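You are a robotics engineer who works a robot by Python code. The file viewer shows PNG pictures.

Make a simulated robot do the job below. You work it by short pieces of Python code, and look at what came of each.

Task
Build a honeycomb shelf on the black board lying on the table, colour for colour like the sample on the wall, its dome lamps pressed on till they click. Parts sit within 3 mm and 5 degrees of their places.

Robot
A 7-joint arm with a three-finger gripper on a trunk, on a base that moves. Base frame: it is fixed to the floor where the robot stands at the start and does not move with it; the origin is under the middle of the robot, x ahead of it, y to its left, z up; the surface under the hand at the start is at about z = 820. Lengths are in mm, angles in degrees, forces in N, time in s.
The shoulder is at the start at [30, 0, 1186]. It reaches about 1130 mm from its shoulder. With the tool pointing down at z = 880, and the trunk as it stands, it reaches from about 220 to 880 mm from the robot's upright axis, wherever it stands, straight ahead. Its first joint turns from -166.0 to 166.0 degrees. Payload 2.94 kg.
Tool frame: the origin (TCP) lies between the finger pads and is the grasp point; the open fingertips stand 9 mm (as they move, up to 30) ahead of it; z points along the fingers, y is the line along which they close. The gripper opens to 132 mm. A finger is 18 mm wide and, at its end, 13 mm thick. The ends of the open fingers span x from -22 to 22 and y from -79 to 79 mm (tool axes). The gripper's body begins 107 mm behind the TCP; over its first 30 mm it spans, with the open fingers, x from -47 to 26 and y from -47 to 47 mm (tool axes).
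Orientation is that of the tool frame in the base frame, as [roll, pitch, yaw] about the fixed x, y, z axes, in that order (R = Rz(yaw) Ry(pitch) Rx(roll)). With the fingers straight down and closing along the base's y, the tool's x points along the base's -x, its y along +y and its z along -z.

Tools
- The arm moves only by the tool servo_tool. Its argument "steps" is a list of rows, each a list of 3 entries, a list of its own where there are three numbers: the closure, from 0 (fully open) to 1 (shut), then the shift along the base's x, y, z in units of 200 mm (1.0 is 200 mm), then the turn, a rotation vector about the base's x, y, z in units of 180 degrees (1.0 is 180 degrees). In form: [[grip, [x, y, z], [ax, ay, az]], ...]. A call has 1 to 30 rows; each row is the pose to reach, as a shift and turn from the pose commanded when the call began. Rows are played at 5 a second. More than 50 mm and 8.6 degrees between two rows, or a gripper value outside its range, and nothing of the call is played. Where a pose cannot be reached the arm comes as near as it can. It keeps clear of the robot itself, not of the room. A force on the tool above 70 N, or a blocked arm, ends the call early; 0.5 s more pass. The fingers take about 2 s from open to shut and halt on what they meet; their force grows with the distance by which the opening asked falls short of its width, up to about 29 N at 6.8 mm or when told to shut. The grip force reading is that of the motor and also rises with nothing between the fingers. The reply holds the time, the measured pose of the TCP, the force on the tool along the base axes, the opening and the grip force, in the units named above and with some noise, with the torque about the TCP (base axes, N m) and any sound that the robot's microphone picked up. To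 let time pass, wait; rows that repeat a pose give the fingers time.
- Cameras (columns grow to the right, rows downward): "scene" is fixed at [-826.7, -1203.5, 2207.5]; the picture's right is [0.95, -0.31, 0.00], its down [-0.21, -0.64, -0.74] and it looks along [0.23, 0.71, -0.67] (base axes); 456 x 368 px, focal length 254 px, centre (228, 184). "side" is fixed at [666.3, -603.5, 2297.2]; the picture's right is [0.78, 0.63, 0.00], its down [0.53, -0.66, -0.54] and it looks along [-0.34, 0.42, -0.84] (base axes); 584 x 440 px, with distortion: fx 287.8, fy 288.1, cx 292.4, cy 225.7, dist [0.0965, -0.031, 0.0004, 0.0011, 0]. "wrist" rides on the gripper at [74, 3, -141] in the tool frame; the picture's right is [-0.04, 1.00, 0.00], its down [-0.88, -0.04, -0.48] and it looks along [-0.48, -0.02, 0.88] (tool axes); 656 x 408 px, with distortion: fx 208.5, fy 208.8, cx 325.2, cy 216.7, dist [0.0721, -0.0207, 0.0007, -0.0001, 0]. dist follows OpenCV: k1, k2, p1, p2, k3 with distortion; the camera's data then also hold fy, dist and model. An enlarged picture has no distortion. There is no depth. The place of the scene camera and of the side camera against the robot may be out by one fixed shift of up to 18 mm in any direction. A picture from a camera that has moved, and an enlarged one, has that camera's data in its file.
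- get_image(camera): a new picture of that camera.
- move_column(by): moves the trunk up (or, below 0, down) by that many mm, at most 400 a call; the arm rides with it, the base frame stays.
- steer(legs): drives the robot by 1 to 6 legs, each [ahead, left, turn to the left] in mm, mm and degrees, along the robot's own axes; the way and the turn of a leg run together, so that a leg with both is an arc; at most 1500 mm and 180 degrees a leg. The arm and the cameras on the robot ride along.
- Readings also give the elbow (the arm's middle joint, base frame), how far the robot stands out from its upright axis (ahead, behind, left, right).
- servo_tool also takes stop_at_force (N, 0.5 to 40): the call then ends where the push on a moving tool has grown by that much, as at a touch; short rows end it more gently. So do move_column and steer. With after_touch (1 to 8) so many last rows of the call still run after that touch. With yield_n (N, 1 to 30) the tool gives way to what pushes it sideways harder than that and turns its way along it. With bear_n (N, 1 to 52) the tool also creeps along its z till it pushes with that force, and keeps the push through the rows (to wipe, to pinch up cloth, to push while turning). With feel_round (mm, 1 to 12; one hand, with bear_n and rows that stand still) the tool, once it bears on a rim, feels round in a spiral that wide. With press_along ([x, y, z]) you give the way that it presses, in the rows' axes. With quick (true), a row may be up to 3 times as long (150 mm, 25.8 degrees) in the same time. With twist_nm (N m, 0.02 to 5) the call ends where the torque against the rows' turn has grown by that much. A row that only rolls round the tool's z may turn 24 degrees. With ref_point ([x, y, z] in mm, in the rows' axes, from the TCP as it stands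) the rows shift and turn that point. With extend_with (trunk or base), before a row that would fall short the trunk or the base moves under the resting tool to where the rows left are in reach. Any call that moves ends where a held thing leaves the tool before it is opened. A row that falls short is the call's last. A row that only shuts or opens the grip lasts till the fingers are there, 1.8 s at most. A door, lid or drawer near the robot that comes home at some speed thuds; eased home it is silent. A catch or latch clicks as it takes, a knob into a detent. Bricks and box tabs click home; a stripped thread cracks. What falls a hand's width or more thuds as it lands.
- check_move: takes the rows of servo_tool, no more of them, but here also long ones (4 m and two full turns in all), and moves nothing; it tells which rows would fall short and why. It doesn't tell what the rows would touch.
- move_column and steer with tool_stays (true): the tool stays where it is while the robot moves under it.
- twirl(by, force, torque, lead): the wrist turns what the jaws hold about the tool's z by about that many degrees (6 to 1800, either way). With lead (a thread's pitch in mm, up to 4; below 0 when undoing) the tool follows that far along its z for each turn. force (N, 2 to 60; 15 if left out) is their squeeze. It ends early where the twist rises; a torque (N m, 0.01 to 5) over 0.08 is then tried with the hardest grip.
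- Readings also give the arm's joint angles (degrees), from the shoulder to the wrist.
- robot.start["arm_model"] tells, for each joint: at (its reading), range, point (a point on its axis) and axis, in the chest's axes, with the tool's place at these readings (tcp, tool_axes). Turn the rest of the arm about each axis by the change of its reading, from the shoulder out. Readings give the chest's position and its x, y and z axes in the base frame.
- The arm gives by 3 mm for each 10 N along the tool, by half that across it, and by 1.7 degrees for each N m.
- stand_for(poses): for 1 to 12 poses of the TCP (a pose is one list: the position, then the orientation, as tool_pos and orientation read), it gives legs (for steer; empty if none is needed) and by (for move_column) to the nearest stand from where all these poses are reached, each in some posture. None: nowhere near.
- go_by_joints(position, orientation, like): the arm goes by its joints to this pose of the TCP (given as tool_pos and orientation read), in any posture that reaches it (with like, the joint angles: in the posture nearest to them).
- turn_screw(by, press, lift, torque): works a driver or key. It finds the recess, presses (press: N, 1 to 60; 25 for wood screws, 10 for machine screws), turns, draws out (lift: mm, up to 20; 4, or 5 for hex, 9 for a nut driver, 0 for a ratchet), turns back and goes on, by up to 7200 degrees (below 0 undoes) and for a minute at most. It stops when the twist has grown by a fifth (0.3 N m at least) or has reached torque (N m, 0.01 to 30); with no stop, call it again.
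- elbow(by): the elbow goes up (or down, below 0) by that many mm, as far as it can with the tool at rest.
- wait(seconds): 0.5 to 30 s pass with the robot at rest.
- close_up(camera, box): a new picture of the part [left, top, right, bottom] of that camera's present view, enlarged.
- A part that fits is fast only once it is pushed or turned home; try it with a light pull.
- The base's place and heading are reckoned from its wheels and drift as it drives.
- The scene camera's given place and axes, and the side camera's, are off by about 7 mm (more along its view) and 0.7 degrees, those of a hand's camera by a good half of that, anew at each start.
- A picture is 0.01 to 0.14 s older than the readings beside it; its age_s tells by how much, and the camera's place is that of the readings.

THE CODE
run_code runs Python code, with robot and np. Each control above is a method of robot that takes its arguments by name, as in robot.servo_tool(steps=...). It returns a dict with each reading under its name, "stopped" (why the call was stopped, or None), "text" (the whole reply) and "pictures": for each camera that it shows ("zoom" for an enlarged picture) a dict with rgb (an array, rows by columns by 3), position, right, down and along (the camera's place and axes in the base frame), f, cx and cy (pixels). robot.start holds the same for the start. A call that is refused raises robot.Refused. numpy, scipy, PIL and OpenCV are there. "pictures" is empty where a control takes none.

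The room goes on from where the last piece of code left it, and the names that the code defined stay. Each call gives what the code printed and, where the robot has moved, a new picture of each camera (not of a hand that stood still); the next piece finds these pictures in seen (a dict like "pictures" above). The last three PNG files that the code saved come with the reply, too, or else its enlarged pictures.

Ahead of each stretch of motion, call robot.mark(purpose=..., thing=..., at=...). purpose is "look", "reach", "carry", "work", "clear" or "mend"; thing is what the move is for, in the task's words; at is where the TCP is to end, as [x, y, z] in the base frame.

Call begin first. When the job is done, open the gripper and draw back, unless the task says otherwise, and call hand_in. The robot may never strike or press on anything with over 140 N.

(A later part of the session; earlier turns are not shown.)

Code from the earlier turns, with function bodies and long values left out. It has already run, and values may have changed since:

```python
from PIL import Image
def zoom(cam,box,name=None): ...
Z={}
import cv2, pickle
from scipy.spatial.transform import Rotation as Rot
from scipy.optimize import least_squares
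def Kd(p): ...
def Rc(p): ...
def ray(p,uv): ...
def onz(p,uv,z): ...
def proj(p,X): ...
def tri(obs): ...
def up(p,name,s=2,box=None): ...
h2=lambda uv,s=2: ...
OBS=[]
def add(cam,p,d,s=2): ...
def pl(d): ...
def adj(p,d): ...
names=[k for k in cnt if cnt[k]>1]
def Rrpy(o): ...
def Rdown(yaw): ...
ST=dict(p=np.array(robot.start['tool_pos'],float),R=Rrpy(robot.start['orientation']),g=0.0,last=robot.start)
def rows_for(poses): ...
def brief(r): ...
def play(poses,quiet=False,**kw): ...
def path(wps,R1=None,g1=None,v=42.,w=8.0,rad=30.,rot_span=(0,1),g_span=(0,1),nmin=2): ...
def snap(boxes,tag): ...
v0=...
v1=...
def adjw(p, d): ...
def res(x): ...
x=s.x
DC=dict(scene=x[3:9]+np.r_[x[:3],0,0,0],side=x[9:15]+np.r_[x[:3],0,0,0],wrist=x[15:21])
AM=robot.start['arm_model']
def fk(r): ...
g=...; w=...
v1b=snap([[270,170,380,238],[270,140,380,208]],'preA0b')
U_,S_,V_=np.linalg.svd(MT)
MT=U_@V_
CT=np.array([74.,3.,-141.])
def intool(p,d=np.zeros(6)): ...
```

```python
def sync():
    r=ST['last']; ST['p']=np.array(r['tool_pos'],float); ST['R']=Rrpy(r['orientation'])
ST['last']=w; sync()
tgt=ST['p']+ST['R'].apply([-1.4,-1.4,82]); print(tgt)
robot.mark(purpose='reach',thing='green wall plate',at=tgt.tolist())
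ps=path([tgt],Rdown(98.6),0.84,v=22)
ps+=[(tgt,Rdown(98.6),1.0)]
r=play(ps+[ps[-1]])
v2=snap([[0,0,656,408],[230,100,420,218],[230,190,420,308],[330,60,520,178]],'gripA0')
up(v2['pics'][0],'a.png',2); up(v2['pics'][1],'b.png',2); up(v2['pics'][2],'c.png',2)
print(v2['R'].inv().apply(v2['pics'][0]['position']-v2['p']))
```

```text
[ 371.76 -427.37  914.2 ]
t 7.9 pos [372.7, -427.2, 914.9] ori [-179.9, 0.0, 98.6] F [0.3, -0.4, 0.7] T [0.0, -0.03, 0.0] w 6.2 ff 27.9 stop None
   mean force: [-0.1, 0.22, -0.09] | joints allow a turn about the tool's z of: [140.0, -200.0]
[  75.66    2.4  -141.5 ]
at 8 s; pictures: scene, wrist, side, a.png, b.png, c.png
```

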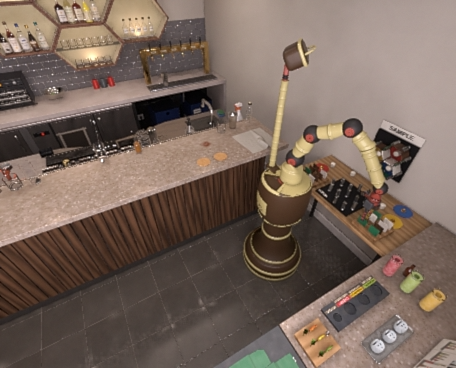

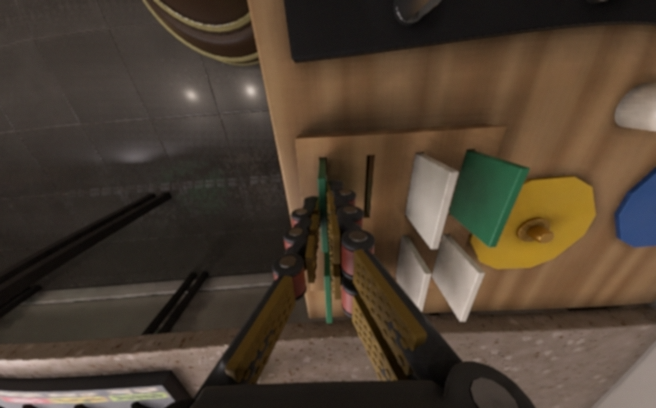

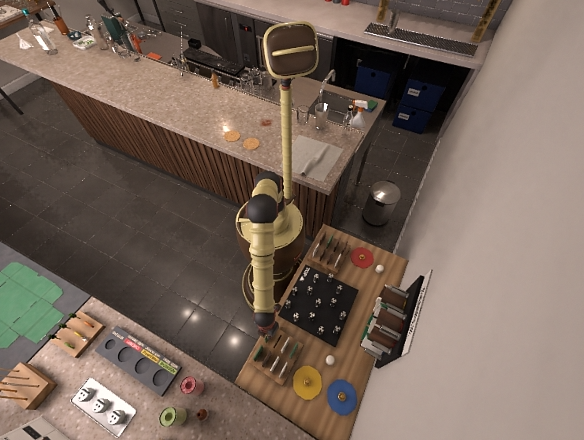

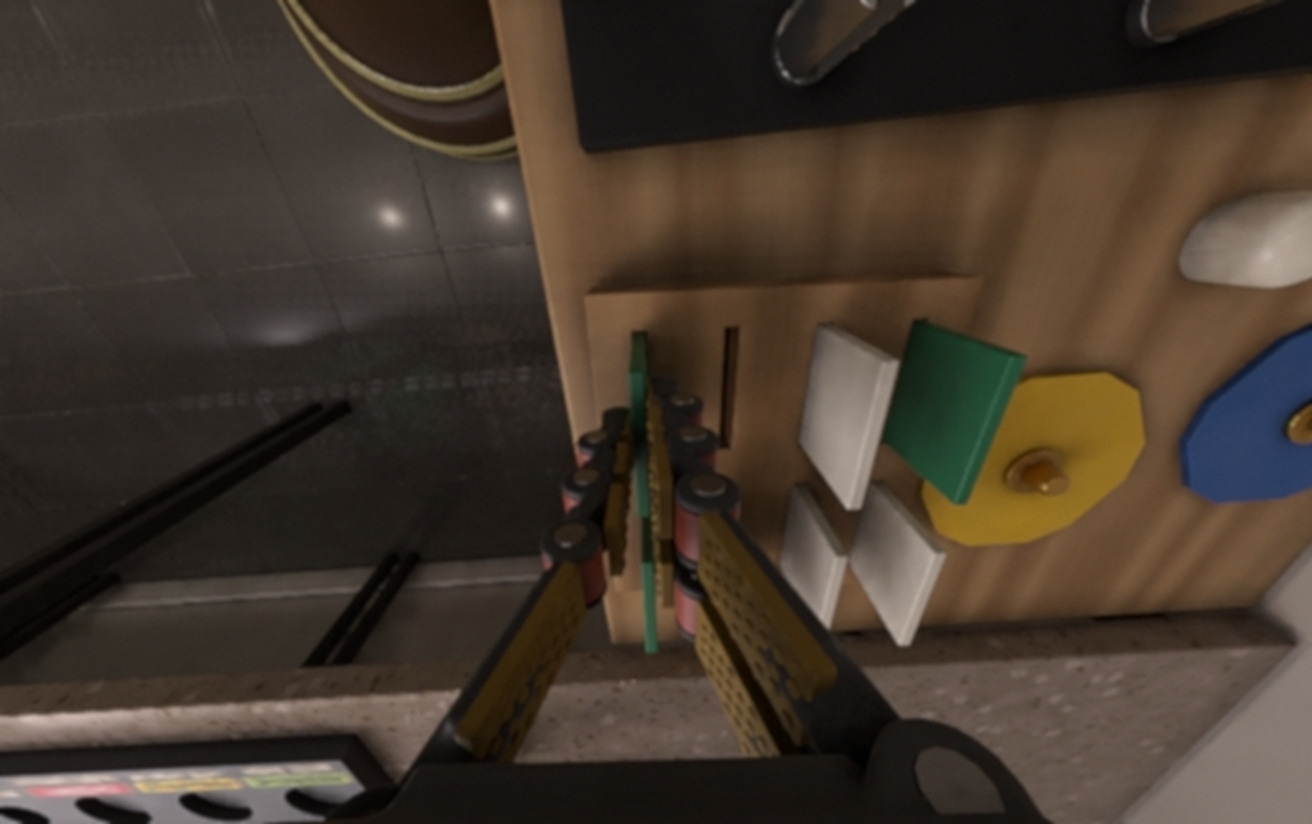

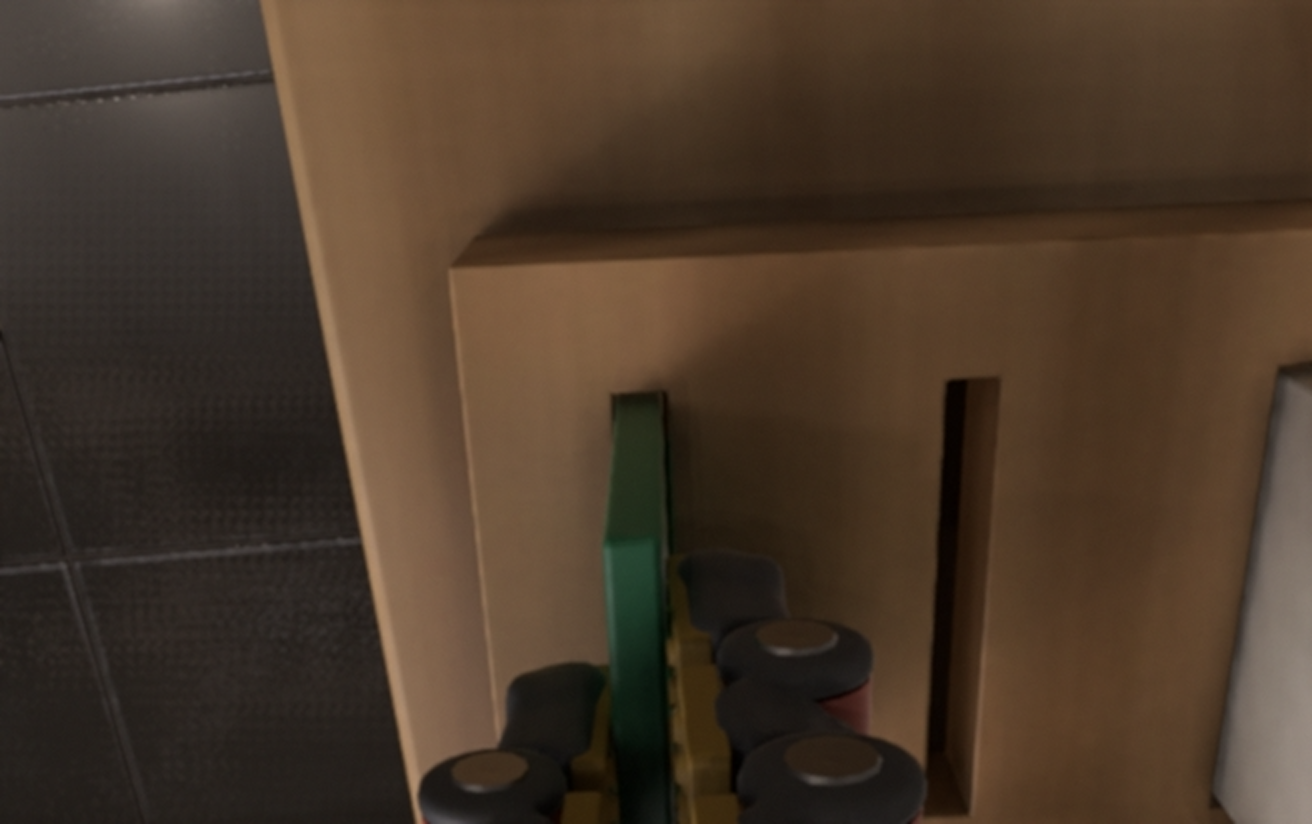

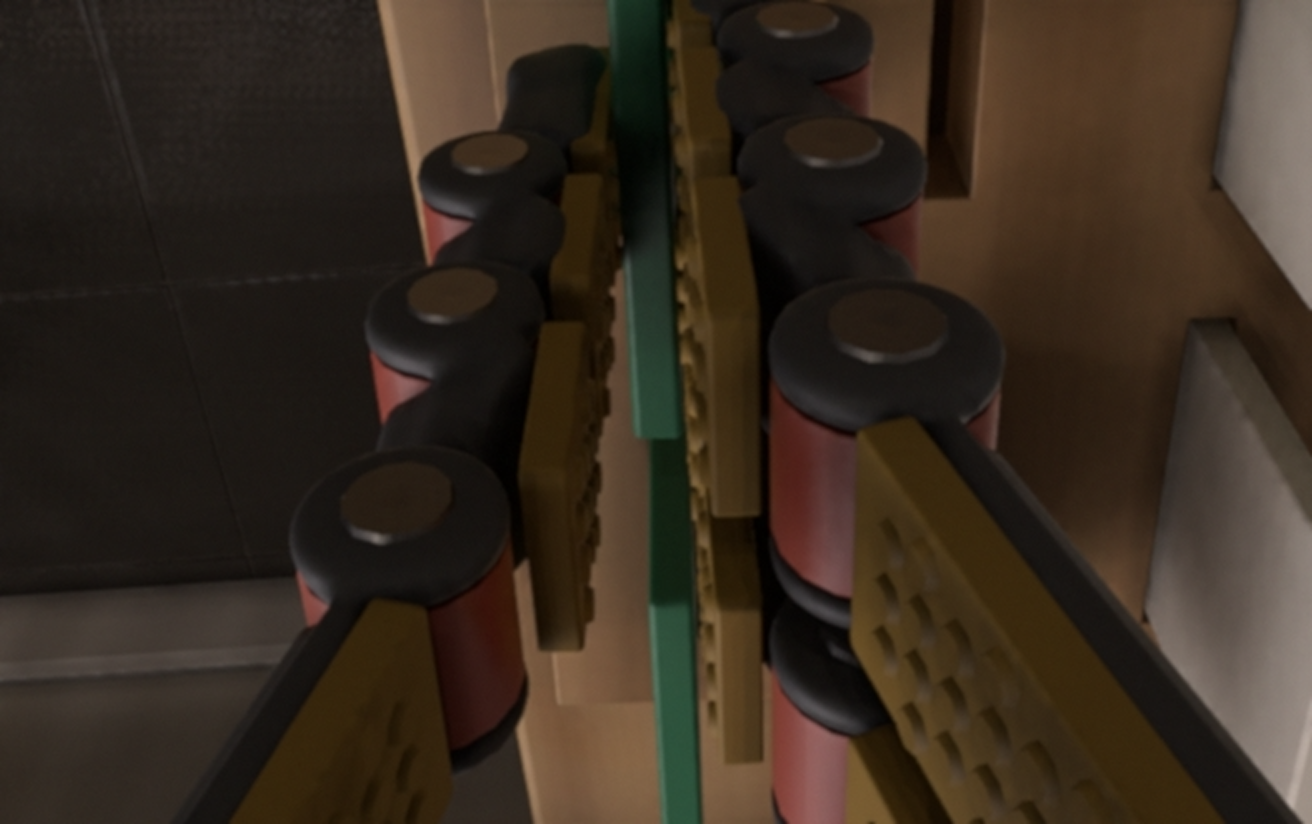

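```python
add('wrist',v2['pics'][0],{'A2+':(891,361),'A2-':(850,509),'A3+':(1019,356),'A3-':(958,503),'A6+':(841,557),'A6-':(826,627),'A7+':(939,554),'A7-':(904,645),'RA1':(587,293),'RA4':(982,277),'C4':(585,151),'py':(1052,482)})
add('wrist',v2['pics'][1],{'RA1':(452,268)}); add('wrist',v2['pics'][2],{'A4+':(671,603),'RA2':(556,702)})
def bytool(v,p,d=np.zeros(6)):
    q=dict(p); q['position']=v['p']+v['R'].apply(CT); q['right'],q['down'],q['along']=v['R'].apply(MT); return adjw(q,d)
vof={}
for v in (v0,v1,v2):
    for p in v['pics']: vof[id(p)]=v
for k in('w1','w2'): vof[id(Z[k])]=v0
def res2(x,mode):
    sh=x[:3]; D=dict(scene=x[3:9]+np.r_[sh,0,0,0],side=x[9:15]+np.r_[sh,0,0,0],wrist=x[15:21]); P=x[21:].reshape(-1,3)
    r=[sh/9,x[3:6]/5,x[6:9]/0.45,x[9:12]/5,x[12:15]/0.45,x[15:18]/2.5,x[18:21]/0.3]
    cache={}
    for c,p,k,uv in OBS:
        if k in names:
            if id(p) not in cache: cache[id(p)]=(adj(p,D[c]) if c!='wrist' else adjw(p,D[c]) if mode==0 else bytool(vof[id(p)],p,D[c]))
            r.append((proj(cache[id(p)],P[names.index(k)])[0]-uv)/0.8)
    return np.concatenate(r)
for mode in (0,1):
    s=least_squares(res2,x,loss='soft_l1',args=(mode,)); P=dict(zip(names,s.x[21:].reshape(-1,3)))
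    print(mode,s.cost,s.x[:21],P['A2+'],P['k'],P['f'],P['e'],P['C4'])
    if mode==1: x1=s.x
```

```text
0 89.92360934942779 [-11.56   6.52  16.99  -3.92  -2.02   8.59  -0.04  -0.1   -0.17   0.91   4.91  -2.01  -0.1    0.15   0.39   3.61  -2.93  -0.2   -0.21  -0.07   0.04] [ 458.02 -381.46  915.44] [ 421.69 -282.56  909.55] [ 350.2  -258.93  910.5 ] [ 334.81 -185.04  909.88] [ 338.9  -323.74  839.9 ]
1 84.34346918363677 [-12.53  -2.49   5.37   0.07  -0.99   1.64   0.57  -0.24  -0.24  -2.63   0.23  -0.13   0.46   0.14   0.39   0.38  -2.23  -0.51  -0.11   0.48   0.35] [ 454.64 -383.35  918.26] [ 418.53 -285.83  914.62] [ 348.33 -261.7   914.98] [ 333.2  -188.41  915.38] [ 337.59 -325.54  843.62]
at 8 s; pictures: none, as the robot has not moved
```

```python
VS=[v0,v1,v2]
def res3(x):
    sh=x[:3]; D=dict(scene=x[3:9]+np.r_[sh,0,0,0],side=x[9:15]+np.r_[sh,0,0,0],wrist=x[15:21]); E=x[21:21+6*len(VS)].reshape(-1,6); P=x[21+6*len(VS):].reshape(-1,3)
    r=[sh/9,x[3:6]/5,x[6:9]/0.45,x[9:12]/5,x[12:15]/0.45,x[15:18]/2.5,x[18:21]/0.3,(E/np.array([2,2,2,.15,.15,.15])).ravel()]
    cache={}
    for c,p,k,uv in OBS:
        if k in names:
            if id(p) not in cache:
                cache[id(p)]=adj(p,D[c]) if c!='wrist' else adj(bytool(vof[id(p)],p,D[c]),E[[id(u) for u in VS].index(id(vof[id(p)]))])
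            r.append((proj(cache[id(p)],P[names.index(k)])[0]-uv)/0.8)
    return np.concatenate(r)
s=least_squares(res3,np.r_[x1[:21],np.zeros(18),x1[21:]],loss='soft_l1'); P=dict(zip(names,s.x[39:].reshape(-1,3)))
print(s.cost,s.x[:21]); print(s.x[21:39].reshape(-1,6)); print(P['A2+'],P['k'],P['f'],P['e'],P['C4'])
for v in VS: print(v['pics'][0]['position']-v['p']-v['R'].apply(CT))
```

```text
67.79373164861019 [-9.95  4.72  7.15  0.34 -0.33  5.08  0.18 -0.17 -0.24 -2.73  1.71 -1.97  0.04  0.23  0.37  1.2  -0.96  0.   -0.1   0.11  0.15]
[[-0.64 -0.21 -1.39  0.04 -0.02  0.01]
 [ 1.15 -0.01 -0.01 -0.08 -0.05  0.  ]
 [-0.06  0.02  0.97  0.08  0.05 -0.03]]
[ 455.26 -385.01  917.78] [ 419.26 -287.25  912.79] [ 348.81 -263.27  913.28] [ 333.74 -190.09  912.99] [ 337.65 -327.39  843.17]
[ 0.25  2.22 -0.23]
[2.06 1.85 0.71]
[-0.84  1.55  0.51]
at 8 s; pictures: none, as the robot has not moved
```

```python
sync(); p0=ST['p'].copy()
robot.mark(purpose='carry',thing='green wall plate',at=[341,-227,928])
r=play(path([p0+[0,0,108],(341.3,-226.7,1022),(341.3,-226.7,1006)],Rdown(101.3),1.0,rad=40,rot_span=(0.2,0.9)))
v3=snap([[0,0,656,408],[270,110,380,178],[270,150,380,218],[230,190,420,308]],'hover_fe')
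up(v3['pics'][0],'a.png',2); up(v3['pics'][1],'b.png',2)
Z['sh']=zoom('scene',[322,170,382,219]); up(Z['sh'],'c.png',2)
print(v3['R'].inv().apply(v3['pics'][0]['position']-v3['p']))
```

```text
t 10.3 pos [340.5, -226.2, 1005.3] ori [179.9, 0.0, 101.1] F [0.3, -0.1, -0.5] T [0.0, -0.01, 0.04] w 6.2 ff 28.3 stop None
   joints allow a turn about the tool's z of: [130.0, -210.0]
[  74.62    3.78 -142.69]
at 10 s; pictures: scene, wrist, side, a.png, b.png, c.png
```

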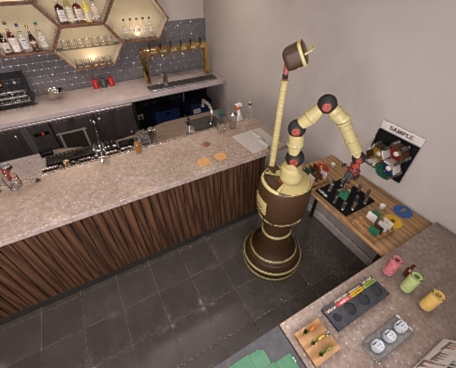

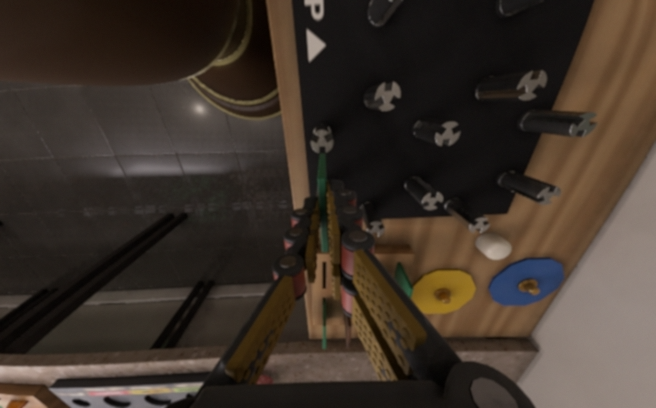

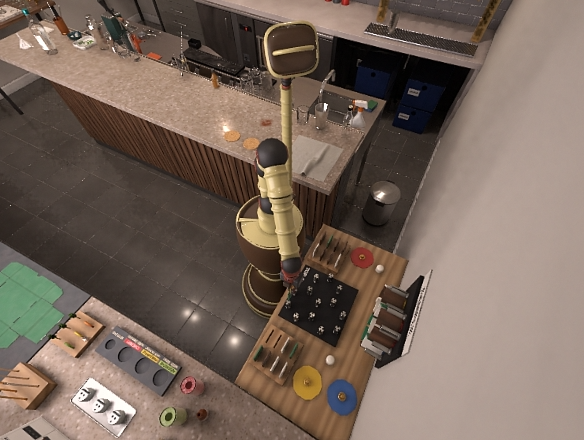

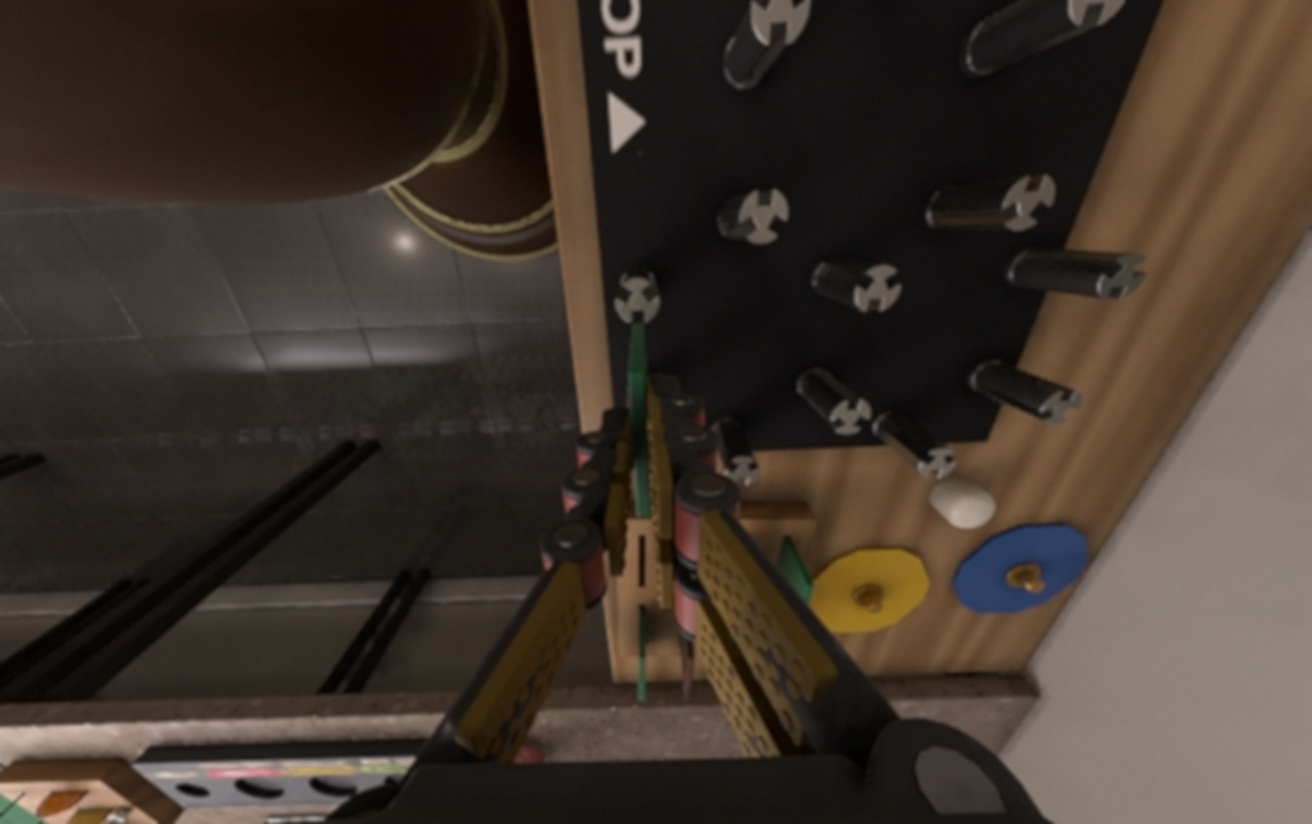

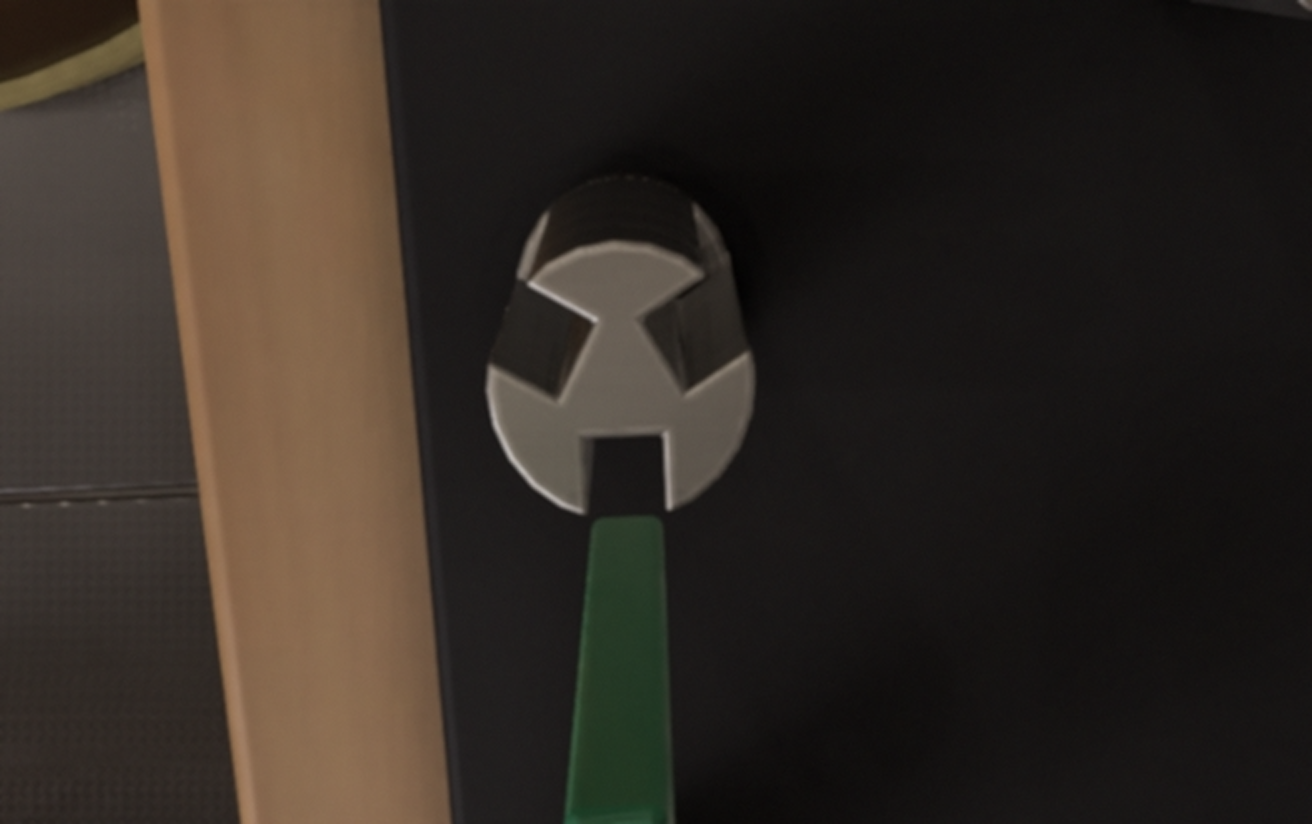

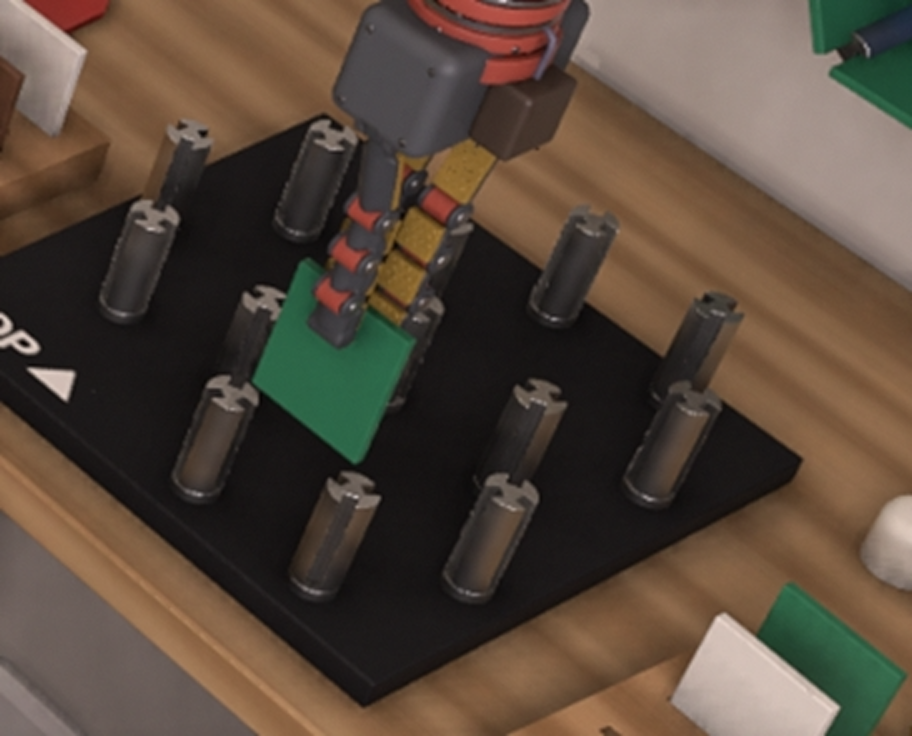

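```python
Z['ss3']=zoom('scene',[355,126,431,187]); up(Z['ss3'],'a.png',3,box=[60,60,340,330])
from scipy.ndimage import map_coordinates, gaussian_filter
# board model: u up (to the wall), v left; origin at post g
s3=np.sqrt(3)/2
LAT=dict(g=(0,0),h=(s3,.5),d=(-s3,.5),j=(0,-1),c=(s3,1.5),a=(-s3,1.5),b=(0,2),e=(-2*s3,0),f=(-2*s3,-1),k=(-s3,-1.5),i=(2*s3,0),m=(2*s3,-1),l=(s3,-1.5))
WALLS=['ab','bc','ch','gh','dg','ad','de','ef','fk','jk','gj','hi','im','lm','jl']
SLOT={}
for k in LAT:
    w_=[w for w in WALLS if k in w][0]; o=w_.replace(k,''); dd=np.array(LAT[o])-LAT[k]; SLOT[k]=np.arctan2(dd[1],dd[0])
def post_edges(k,L,r,w,d):
    c=np.array(LAT[k])*L; P=[];T=[]
    a0=np.arcsin(w/r); e=np.sqrt(r*r-w*w)
    for n in range(3):
        a=SLOT[k]+n*2*np.pi/3; u=np.array([np.cos(a),np.sin(a)]); v=np.array([-u[1],u[0]])
        for t in np.linspace(-.6,.6,4): P.append(c+u*d+v*w*t);T.append(v)
        for t in np.linspace(.2,.8,4):
            P.append(c+u*(d+(e-d)*t)+v*w);T.append(u); P.append(c+u*(d+(e-d)*t)-v*w);T.append(-u)
        for t in np.linspace(.12,.88,8):
            b=a+a0+t*(2*np.pi/3-2*a0); P.append(c+r*np.array([np.cos(b),np.sin(b)]));T.append(np.array([-np.sin(b),np.cos(b)]))
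    return np.c_[P,np.zeros(len(P))],np.c_[T,np.zeros(len(P))]
def gray(p):
    if 'gr' not in p: p['gr']=gaussian_filter(p['rgb'].astype(float),(0.8,0.8,0))
    return p['gr']
def search(p,uv,nrm,rng,sign=0):
    ts=np.arange(-rng,rng+.01,.25); G=gray(p)
    Q=uv[:,None,:]+ts[None,:,None]*nrm[:,None,:]; tg=np.c_[-nrm[:,1],nrm[:,0]]
    prof=np.stack([np.mean([map_coordinates(G[...,c],[(Q[...,1]+o*tg[:,1:2]),(Q[...,0]+o*tg[:,0:1])],order=1,mode='nearest') for o in(-1.5,0,1.5)],0) for c in range(3)],-1)
    dG=np.gradient(prof,.25,axis=1)
    g=np.linalg.norm(dG,axis=2)/1.73 if sign==0 else sign*dG.mean(2)
    i=np.argmax(g*(1-0.3*(ts/rng)**2),1); ar=np.arange(len(i))
    # centroid of the peak
    W=np.clip(g-0.6*g[ar,i][:,None],0,None)*(np.abs(ts[None]-ts[i][:,None])<=2); t=(W*ts).sum(1)/(W.sum(1)+1e-9)
    ok=(g[ar,i]>3)&(i>1)&(i<len(ts)-2)&(uv[:,0]>rng+2)&(uv[:,0]<G.shape[1]-rng-2)&(uv[:,1]>rng+2)&(uv[:,1]<G.shape[0]-rng-2)
    return t,ok
DW=np.array([1.2,-1.0,0,-0.1,0.11,0.15])
BRD=dict(o=np.array([460.3,-164.2,913.0]),yaw=11.4,L=74.5,r=12.,w=4.,d=4.8)
def board_in_tool(v):
    R=v['R'].inv()*Rot.from_euler('z',BRD['yaw'],degrees=True); return np.r_[v['R'].inv().apply(BRD['o']-v['p']),R.as_rotvec()]
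def xf(b,P): return Rot.from_rotvec(b[3:6]).apply(P)+b[:3]
def box_at(X,wd=110):
    q=intool(robot.start['pictures']['wrist'],DW); uv=proj(q,X)[0]; h=wd*408/656
    l=np.clip(uv[0]-wd/2,0,656-wd); t=np.clip(uv[1]-h/2,0,408-h)
    return [int(round(l)),int(round(t)),int(round(l))+wd,int(round(t+h))],uv
def post_pics(v,keys):
    b=board_in_tool(v); out={}
    for k in keys:
        bx,uv=box_at(xf(b,np.r_[np.array(LAT[k])*BRD['L'],0])); out[k]=zoom('wrist',bx)
    v['posts']=out
def fit_board(v,free=False,b=None,keys=None,rngs=(14,8,4,3),dw=None):
    dw=DW if dw is None else dw
    b=board_in_tool(v) if b is None else b; R0=Rot.from_rotvec(board_in_tool(v)[3:]); sh=np.array([BRD[k] for k in 'rwd']); keys=keys or list(v['posts'])
    Q={k:intool(v['posts'][k],dw) for k in keys}
    for rng in rngs:
        M=[]
        for k in keys:
            P,T=post_edges(k,BRD['L'],*sh); uv=proj(Q[k],xf(b,P)); tg=proj(Q[k],xf(b,P+.1*T))-uv; tg/=np.linalg.norm(tg,axis=1,keepdims=True); n=np.c_[-tg[:,1],tg[:,0]]
            t,ok=search(v['posts'][k],uv,n,rng); M.append((k,uv+t[:,None]*n,n,ok))
        def f(z):
            s_=z[6:9] if free else sh
            return np.concatenate([((proj(Q[k],xf(z,post_edges(k,BRD['L'],*s_)[0]))-e)*n).sum(1)[ok] for k,e,n,ok in M])
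        so=least_squares(f,np.r_[b,sh] if free else b,loss='cauchy',f_scale=max(rng/5,.5),x_scale=[1,1,1,.005,.005,.005]+([1,1,1] if free else []))
        b=so.x[:6]; sh=so.x[6:9] if free else sh
    v['b']=b; v['M']=M
    return b,sh,np.median(np.abs(so.fun)),len(so.fun)
def show_posts(v,name,sh=None):
    sh=[BRD[k] for k in 'rwd'] if sh is None else sh; tiles=[]
    for k,p in v['posts'].items():
        q=intool(p,DW); uv=proj(q,xf(v['b'],post_edges(k,BRD['L'],*sh)[0])); c=uv.mean(0)
        im=cv2.getRectSubPix(p['rgb'],(200,200),(float(c[0]),float(c[1]))); im=cv2.resize(im,None,fx=1.6,fy=1.6)
        for u in (uv-c+99.5+.5)*1.6-.5: cv2.circle(im,(int(u[0]*16),int(u[1]*16)),16,(255,0,0),-1,cv2.LINE_AA,4)
        cv2.putText(im,k,(5,20),0,.7,(255,255,0),2); tiles.append(im)
    while len(tiles)%4: tiles.append(np.zeros_like(tiles[0]))
    Image.fromarray(np.vstack([np.hstack(tiles[i:i+4]) for i in range(0,len(tiles),4)])).save(name)
post_pics(v3,'edgjhlmi')
print(board_in_tool(v3)); b,sh,e,n=fit_board(v3,free=True); print(b,sh,e,n)
show_posts(v3,'b.png',sh)
for k in 'ef': print(k,xf(b,np.r_[np.array(LAT[k])*BRD['L'],0]))
print('normal',Rot.from_rotvec(b[3:]).apply([0,0,1])*57.3)
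```

```text
[ 37.78 129.33  92.53  -2.23  -2.21  -0.  ]
[ 38.5  128.86  92.36  -2.22  -2.22  -0.  ] [11.86  3.6   4.45] 0.23640195907247447 479
e [38.13 -0.18 91.99]
f [-36.37   0.03  91.96]
normal [  0.02   0.16 -57.3 ]
at 10 s; pictures: a.png, b.png
```

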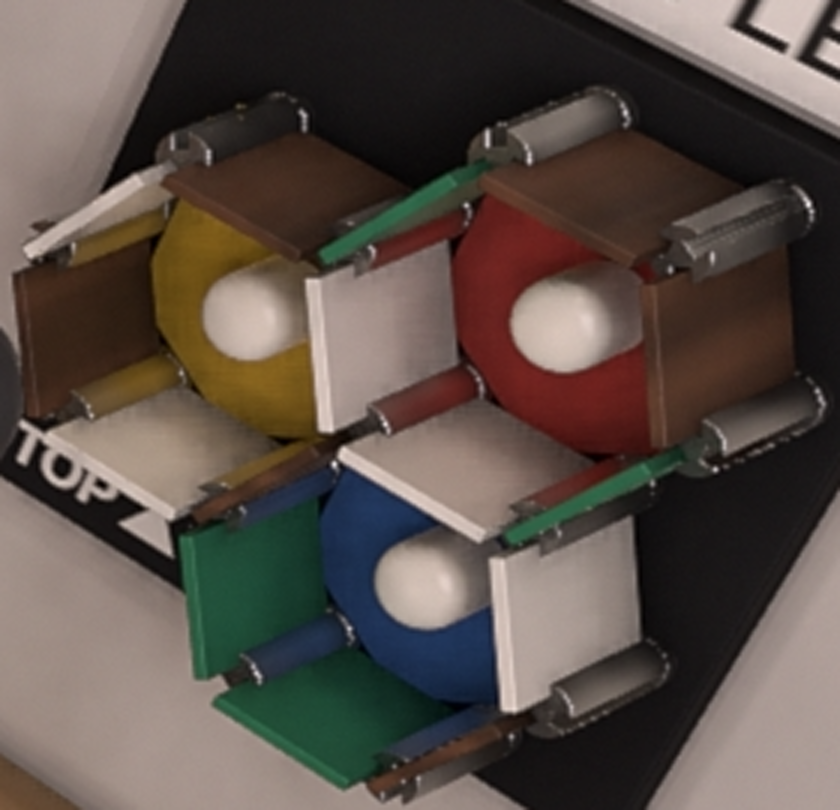

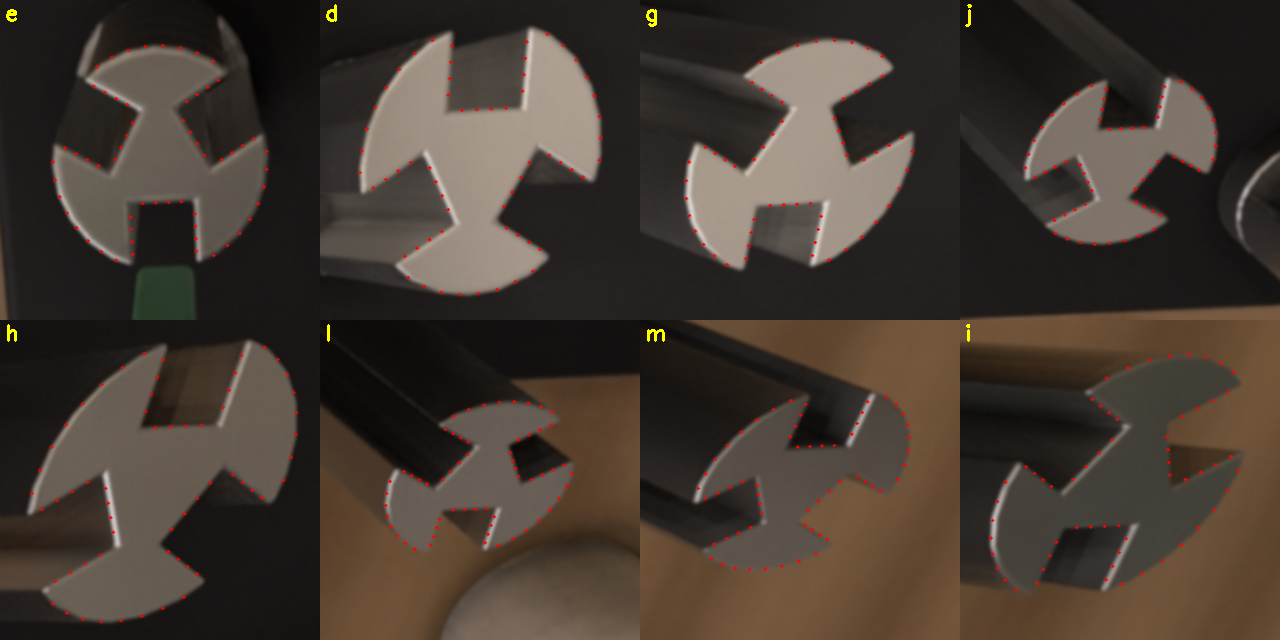

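```python
BRD.update(r=11.9,w=3.62,d=4.48)
COL=dict(ab='brown',bc='white',ch='brown',gh='white',dg='brown',ad='white',de='green',ef='green',fk='brown',jk='white',gj='white',hi='green',im='brown',lm='brown',jl='green')
v3['pl']=[zoom('wrist',[270,137,380,205]),zoom('wrist',[270,200,380,268])]
up(v3['pl'][0],'a.png',3,box=[220,40,420,380]); up(v3['pl'][1],'b.png',3,box=[220,100,420,400])
Z['dh']=zoom('side',[255,250,352,323]); up(Z['dh'],'c.png',2)
```

```text
at 10 s; pictures: a.png, b.png, c.png
```

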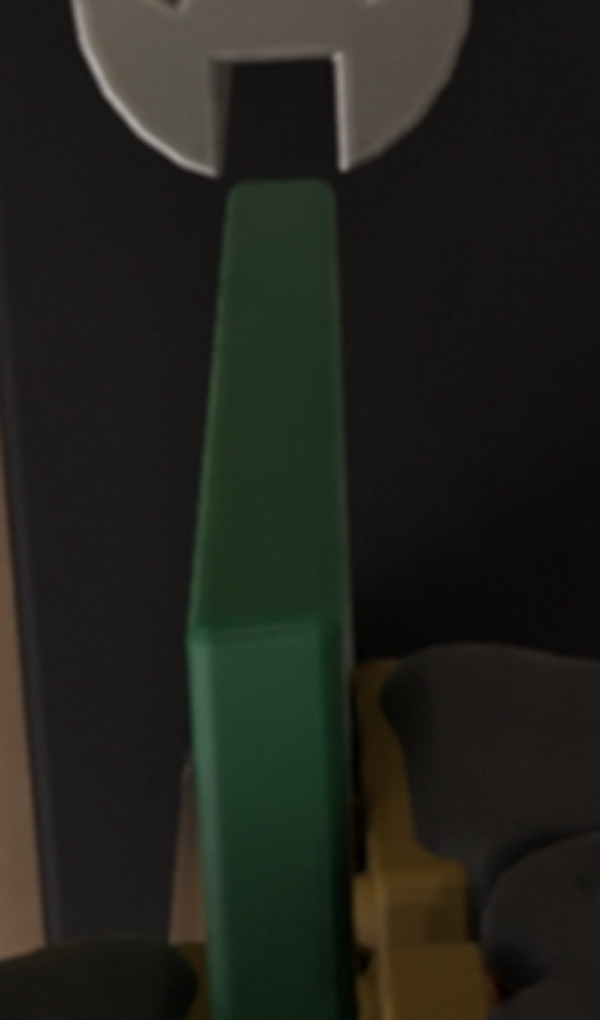

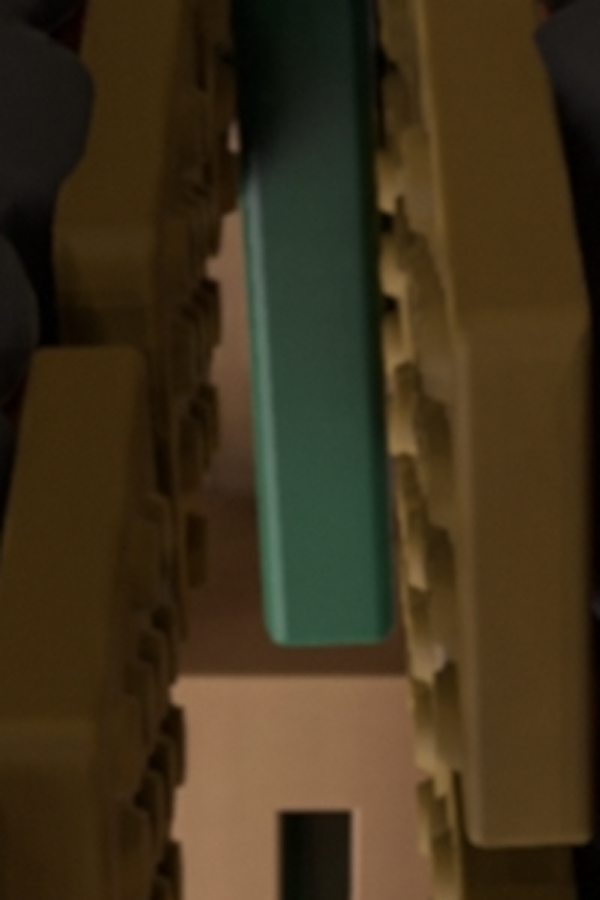

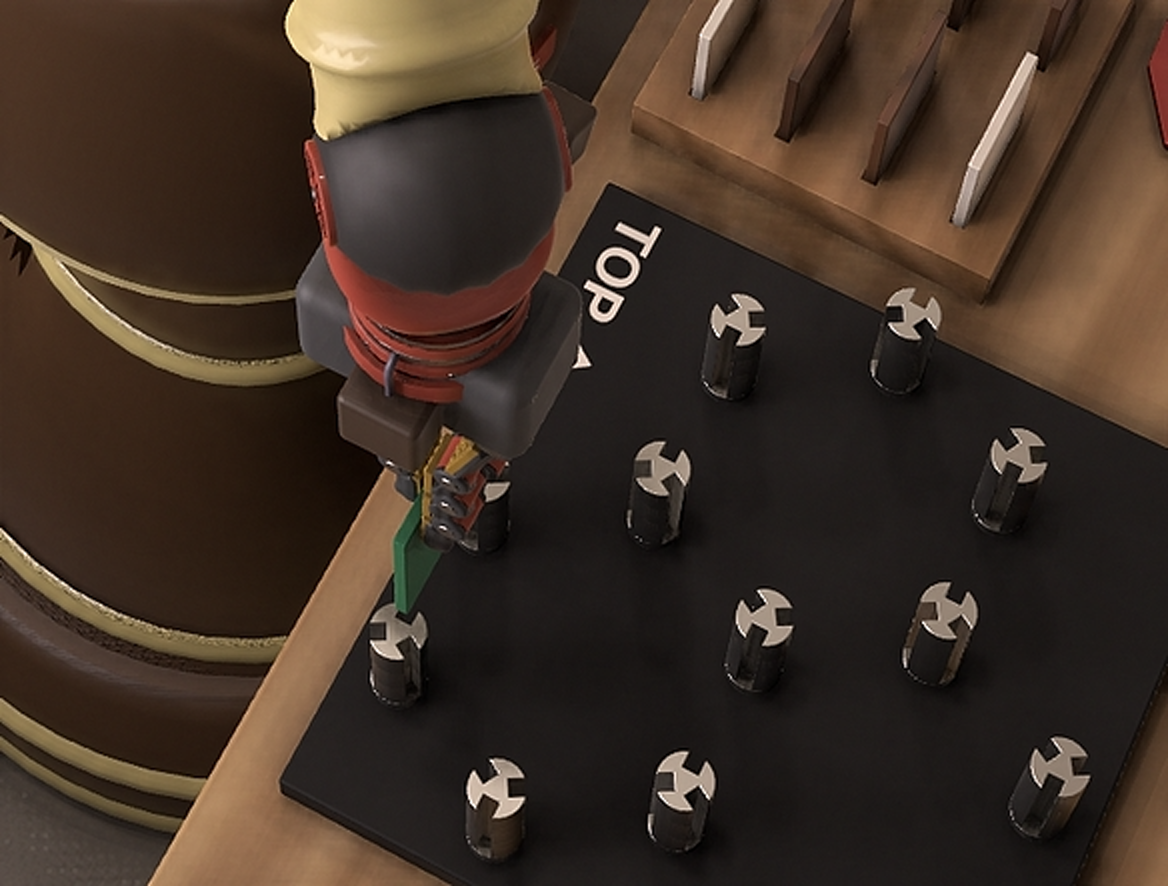

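```python
sp=dict(a=(154,215),b=(188,133),c=(331,131),e=(232,391),f=(355,486),k=(511,490),j=(540,395),l=(693,395),m=(718,305),i=(591,219))
def totool(p,v):
    q=dict(p); q['position']=v['R'].inv().apply(p['position']-v['p'])
    for k in('right','down','along'): q[k]=v['R'].inv().apply(p[k])
    return q
qs=totool(adj(Z['sh'],DC['scene']),v3)
PP=np.array([xf(v3['b'],np.r_[np.array(LAT[k])*BRD['L'],0]) for k in sp]); UV=h2(list(sp.values()))
so=least_squares(lambda d:np.r_[(proj(adj(qs,d),PP)-UV).ravel()/.5,d[:3]/8,d[3:]/.3],np.zeros(6)); print(so.x,so.fun[:20]*.5); qs=adj(qs,so.x)
qa=intool(v3['pl'][0],DW); qb=intool(v3['pl'][1],DW)
ca=lambda uv:h2(uv,3)+[220,40]; cb=lambda uv:h2(uv,3)+[220,100]
print('near bottom',tri([(qa,ca((229,182))),(qs,h2((254,381)))]))
print('near top',tri([(qa,ca((267,627))),(qs,h2((305,261)))]))
print('far top',tri([(qb,cb((328,643))),(qs,h2((415,339)))]))
def ony(p,uv,y):
    v=ray(p,uv); t=(y-p['position'][1])/v[:,1]; return p['position']+v*t[:,None]
print('far bottom',ony(qs,h2((357,461)),-3))
for z in(-5,-4,-3,-2): print(z,onz(qa,ca([(188,630),(345,622)]),z).ravel(),onz(qb,cb([(265,644),(392,641)]),z).ravel())
for z in(75,76,77,78): print(z,onz(qa,ca([(229,182),(334,180)]),z).ravel())
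```

```text
[ 5.49 -1.25  7.6  -0.07 -0.01  0.16] [-0.1  -0.49  0.32 -0.3   0.11  1.3   0.18  0.14 -0.68  0.85  0.22 -0.46 -0.13 -0.52  0.26  0.15 -0.74 -0.04  0.59 -0.62]
near bottom (array([29.4 , -2.36, 76.29]), [np.float64(0.6943200672850006), np.float64(0.6943200672849628)])
near top (array([29.19,  0.27, -1.08]), [np.float64(0.0035538187642074207), np.float64(0.0035538187642733085)])
far top (array([-33.6 ,   0.35,  -2.89]), [np.float64(0.6205619780983694), np.float64(0.6205619780984603)])
far bottom [[-34.17  -3.    74.37]]
-5 [30.49 -2.58 -5.   30.54  3.3  -5.  ] [-31.3   -2.86  -5.   -31.39   2.89  -5.  ]
-4 [30.16 -2.63 -4.   30.21  3.29 -4.  ] [-32.08  -2.91  -4.   -32.17   2.88  -4.  ]
-3 [29.83 -2.69 -3.   29.89  3.28 -3.  ] [-32.87  -2.96  -3.   -32.96   2.87  -3.  ]
-2 [29.51 -2.74 -2.   29.56  3.28 -2.  ] [-33.65  -3.02  -2.   -33.74   2.86  -2.  ]
75 [30.24 -2.72 75.   30.1   3.18 75.  ]
76 [30.04 -2.75 76.   29.89  3.17 76.  ]
77 [29.83 -2.79 77.   29.68  3.17 77.  ]
78 [29.62 -2.82 78.   29.47  3.16 78.  ]
at 10 s; pictures: none, as the robot has not moved
```

```python
sync()
tgt=ST['p']+ST['R'].apply([2.7,-0.15,12.5]); R1=Rot.from_euler('z',0.4,degrees=True)*ST['R']; print(tgt,R1.as_euler('xyz',degrees=True))
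r=play(path([tgt],R1,1.0,v=8))
v4=snap([[270,137,380,205],[270,200,380,268]],'low_fe'); post_pics(v4,'edgjhlm')
b,sh,e,n=fit_board(v4); print(e,n)
for k in 'ef': print(k,xf(b,np.r_[np.array(LAT[k])*BRD['L'],0]))
print('normal',Rot.from_rotvec(b[3:]).apply([0,0,1])*57.3)
up(v4['posts']['e'],'a.png',2)
print(v4['R'].inv().apply(v4['pics'][0]['position']-v4['p']), v4['pics'][0]['position']-v3['pics'][0]['position'],v4['p']-v3['p'])
```

```text
[ 339.85 -223.58  992.8 ] [179.9  -0.  101.5]
t 11.3 pos [340.8, -224.0, 992.3] ori [179.9, -0.1, 101.7] F [0.6, -0.3, -0.3] T [0.0, 0.0, 0.0] w 6.2 ff 28.2 stop None
   joints allow a turn about the tool's z of: [130.0, -210.0]
0.26798309914568014 419
e [34.87  0.68 79.15]
f [-39.63   0.26  79.18]
normal [ -0.02   0.22 -57.3 ]
[  75.25    3.01 -142.16] [ -1.3   2.3 -13.4] [  0.3   2.2 -13. ]
at 11 s; pictures: scene, wrist, side, a.png
```

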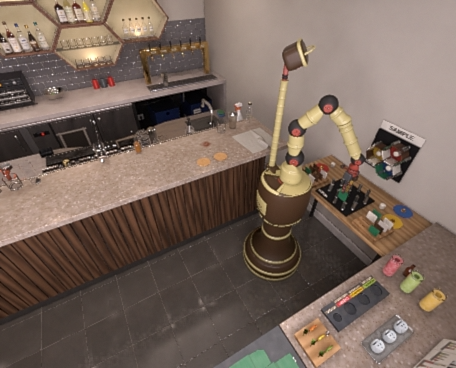

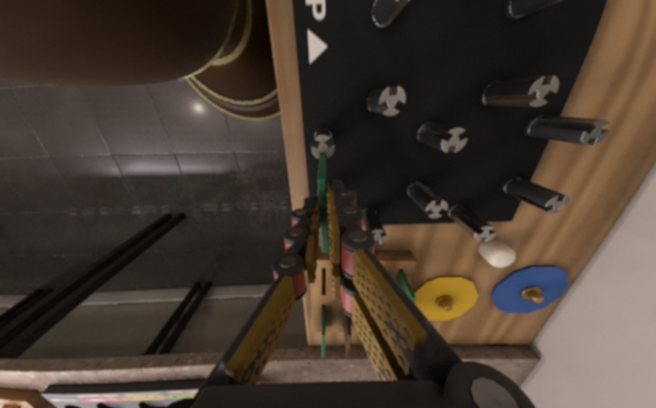

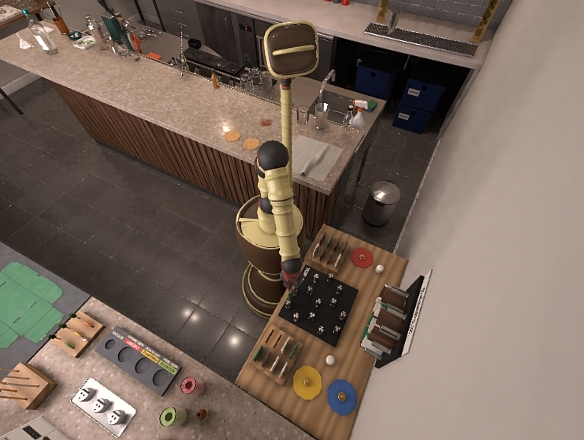

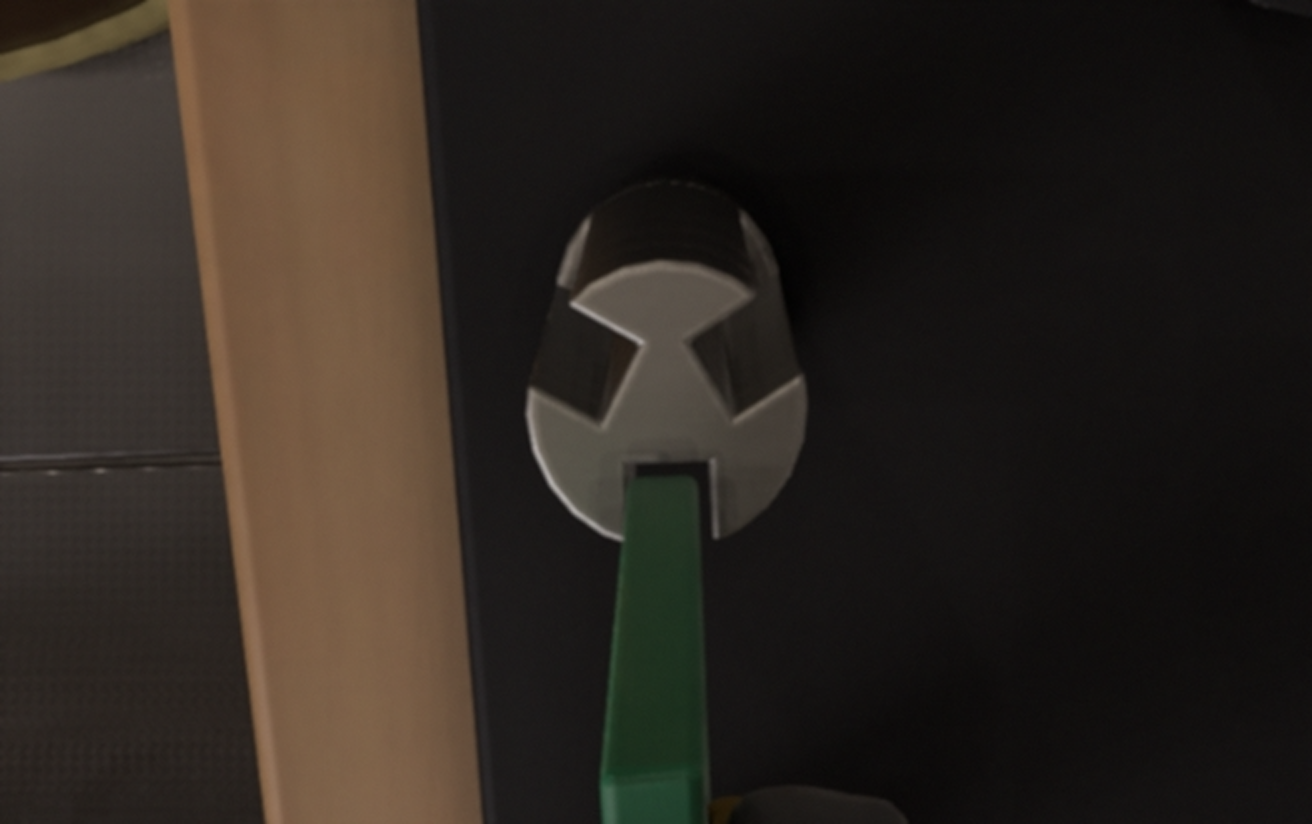

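```python
p0=ST['p']+ST['R'].apply([-0.45,0.4,0]); R1=ST['R']
ds=[0.8,2,3.5,5.5,8.5]+list(np.arange(13,60,4.6))+[61,62.5,64,65.2,66.4,67.6,68.8,70,71.2,72.4]
print(len(ds)); print(p0)
r=play([(p0-[0,0,d],R1,1.0) for d in ds],stop_at_force=6)
v5=snap([[0,0,656,408],[270,137,380,205],[270,200,380,268]],'in_fe')
up(v5['pics'][1],'a.png',2)
Z['sh']=zoom('scene',[322,170,382,219]); up(Z['sh'],'c.png',2)
```

```text
26
[ 340.34 -223.94  992.8 ]
t 16.0 pos [341.3, -225.3, 930.0] ori [179.9, -0.1, 101.7] F [-0.4, 0.4, 1.8] T [0.03, 0.03, 0.0] w 6.2 ff 28.1 stop stopped in row 21: the force on the tool changed by as much as was asked; the commanded pose now lies on the row's line, as far along as the tool got
   joints allow a turn about the tool's z of: [130.0, -210.0] | stopped in row 21: the force on the tool changed by as much as was asked; the commanded pose now lies on the row's line, as far along as the tool got
at 16 s; pictures: scene, wrist, side, a.png, c.png
```

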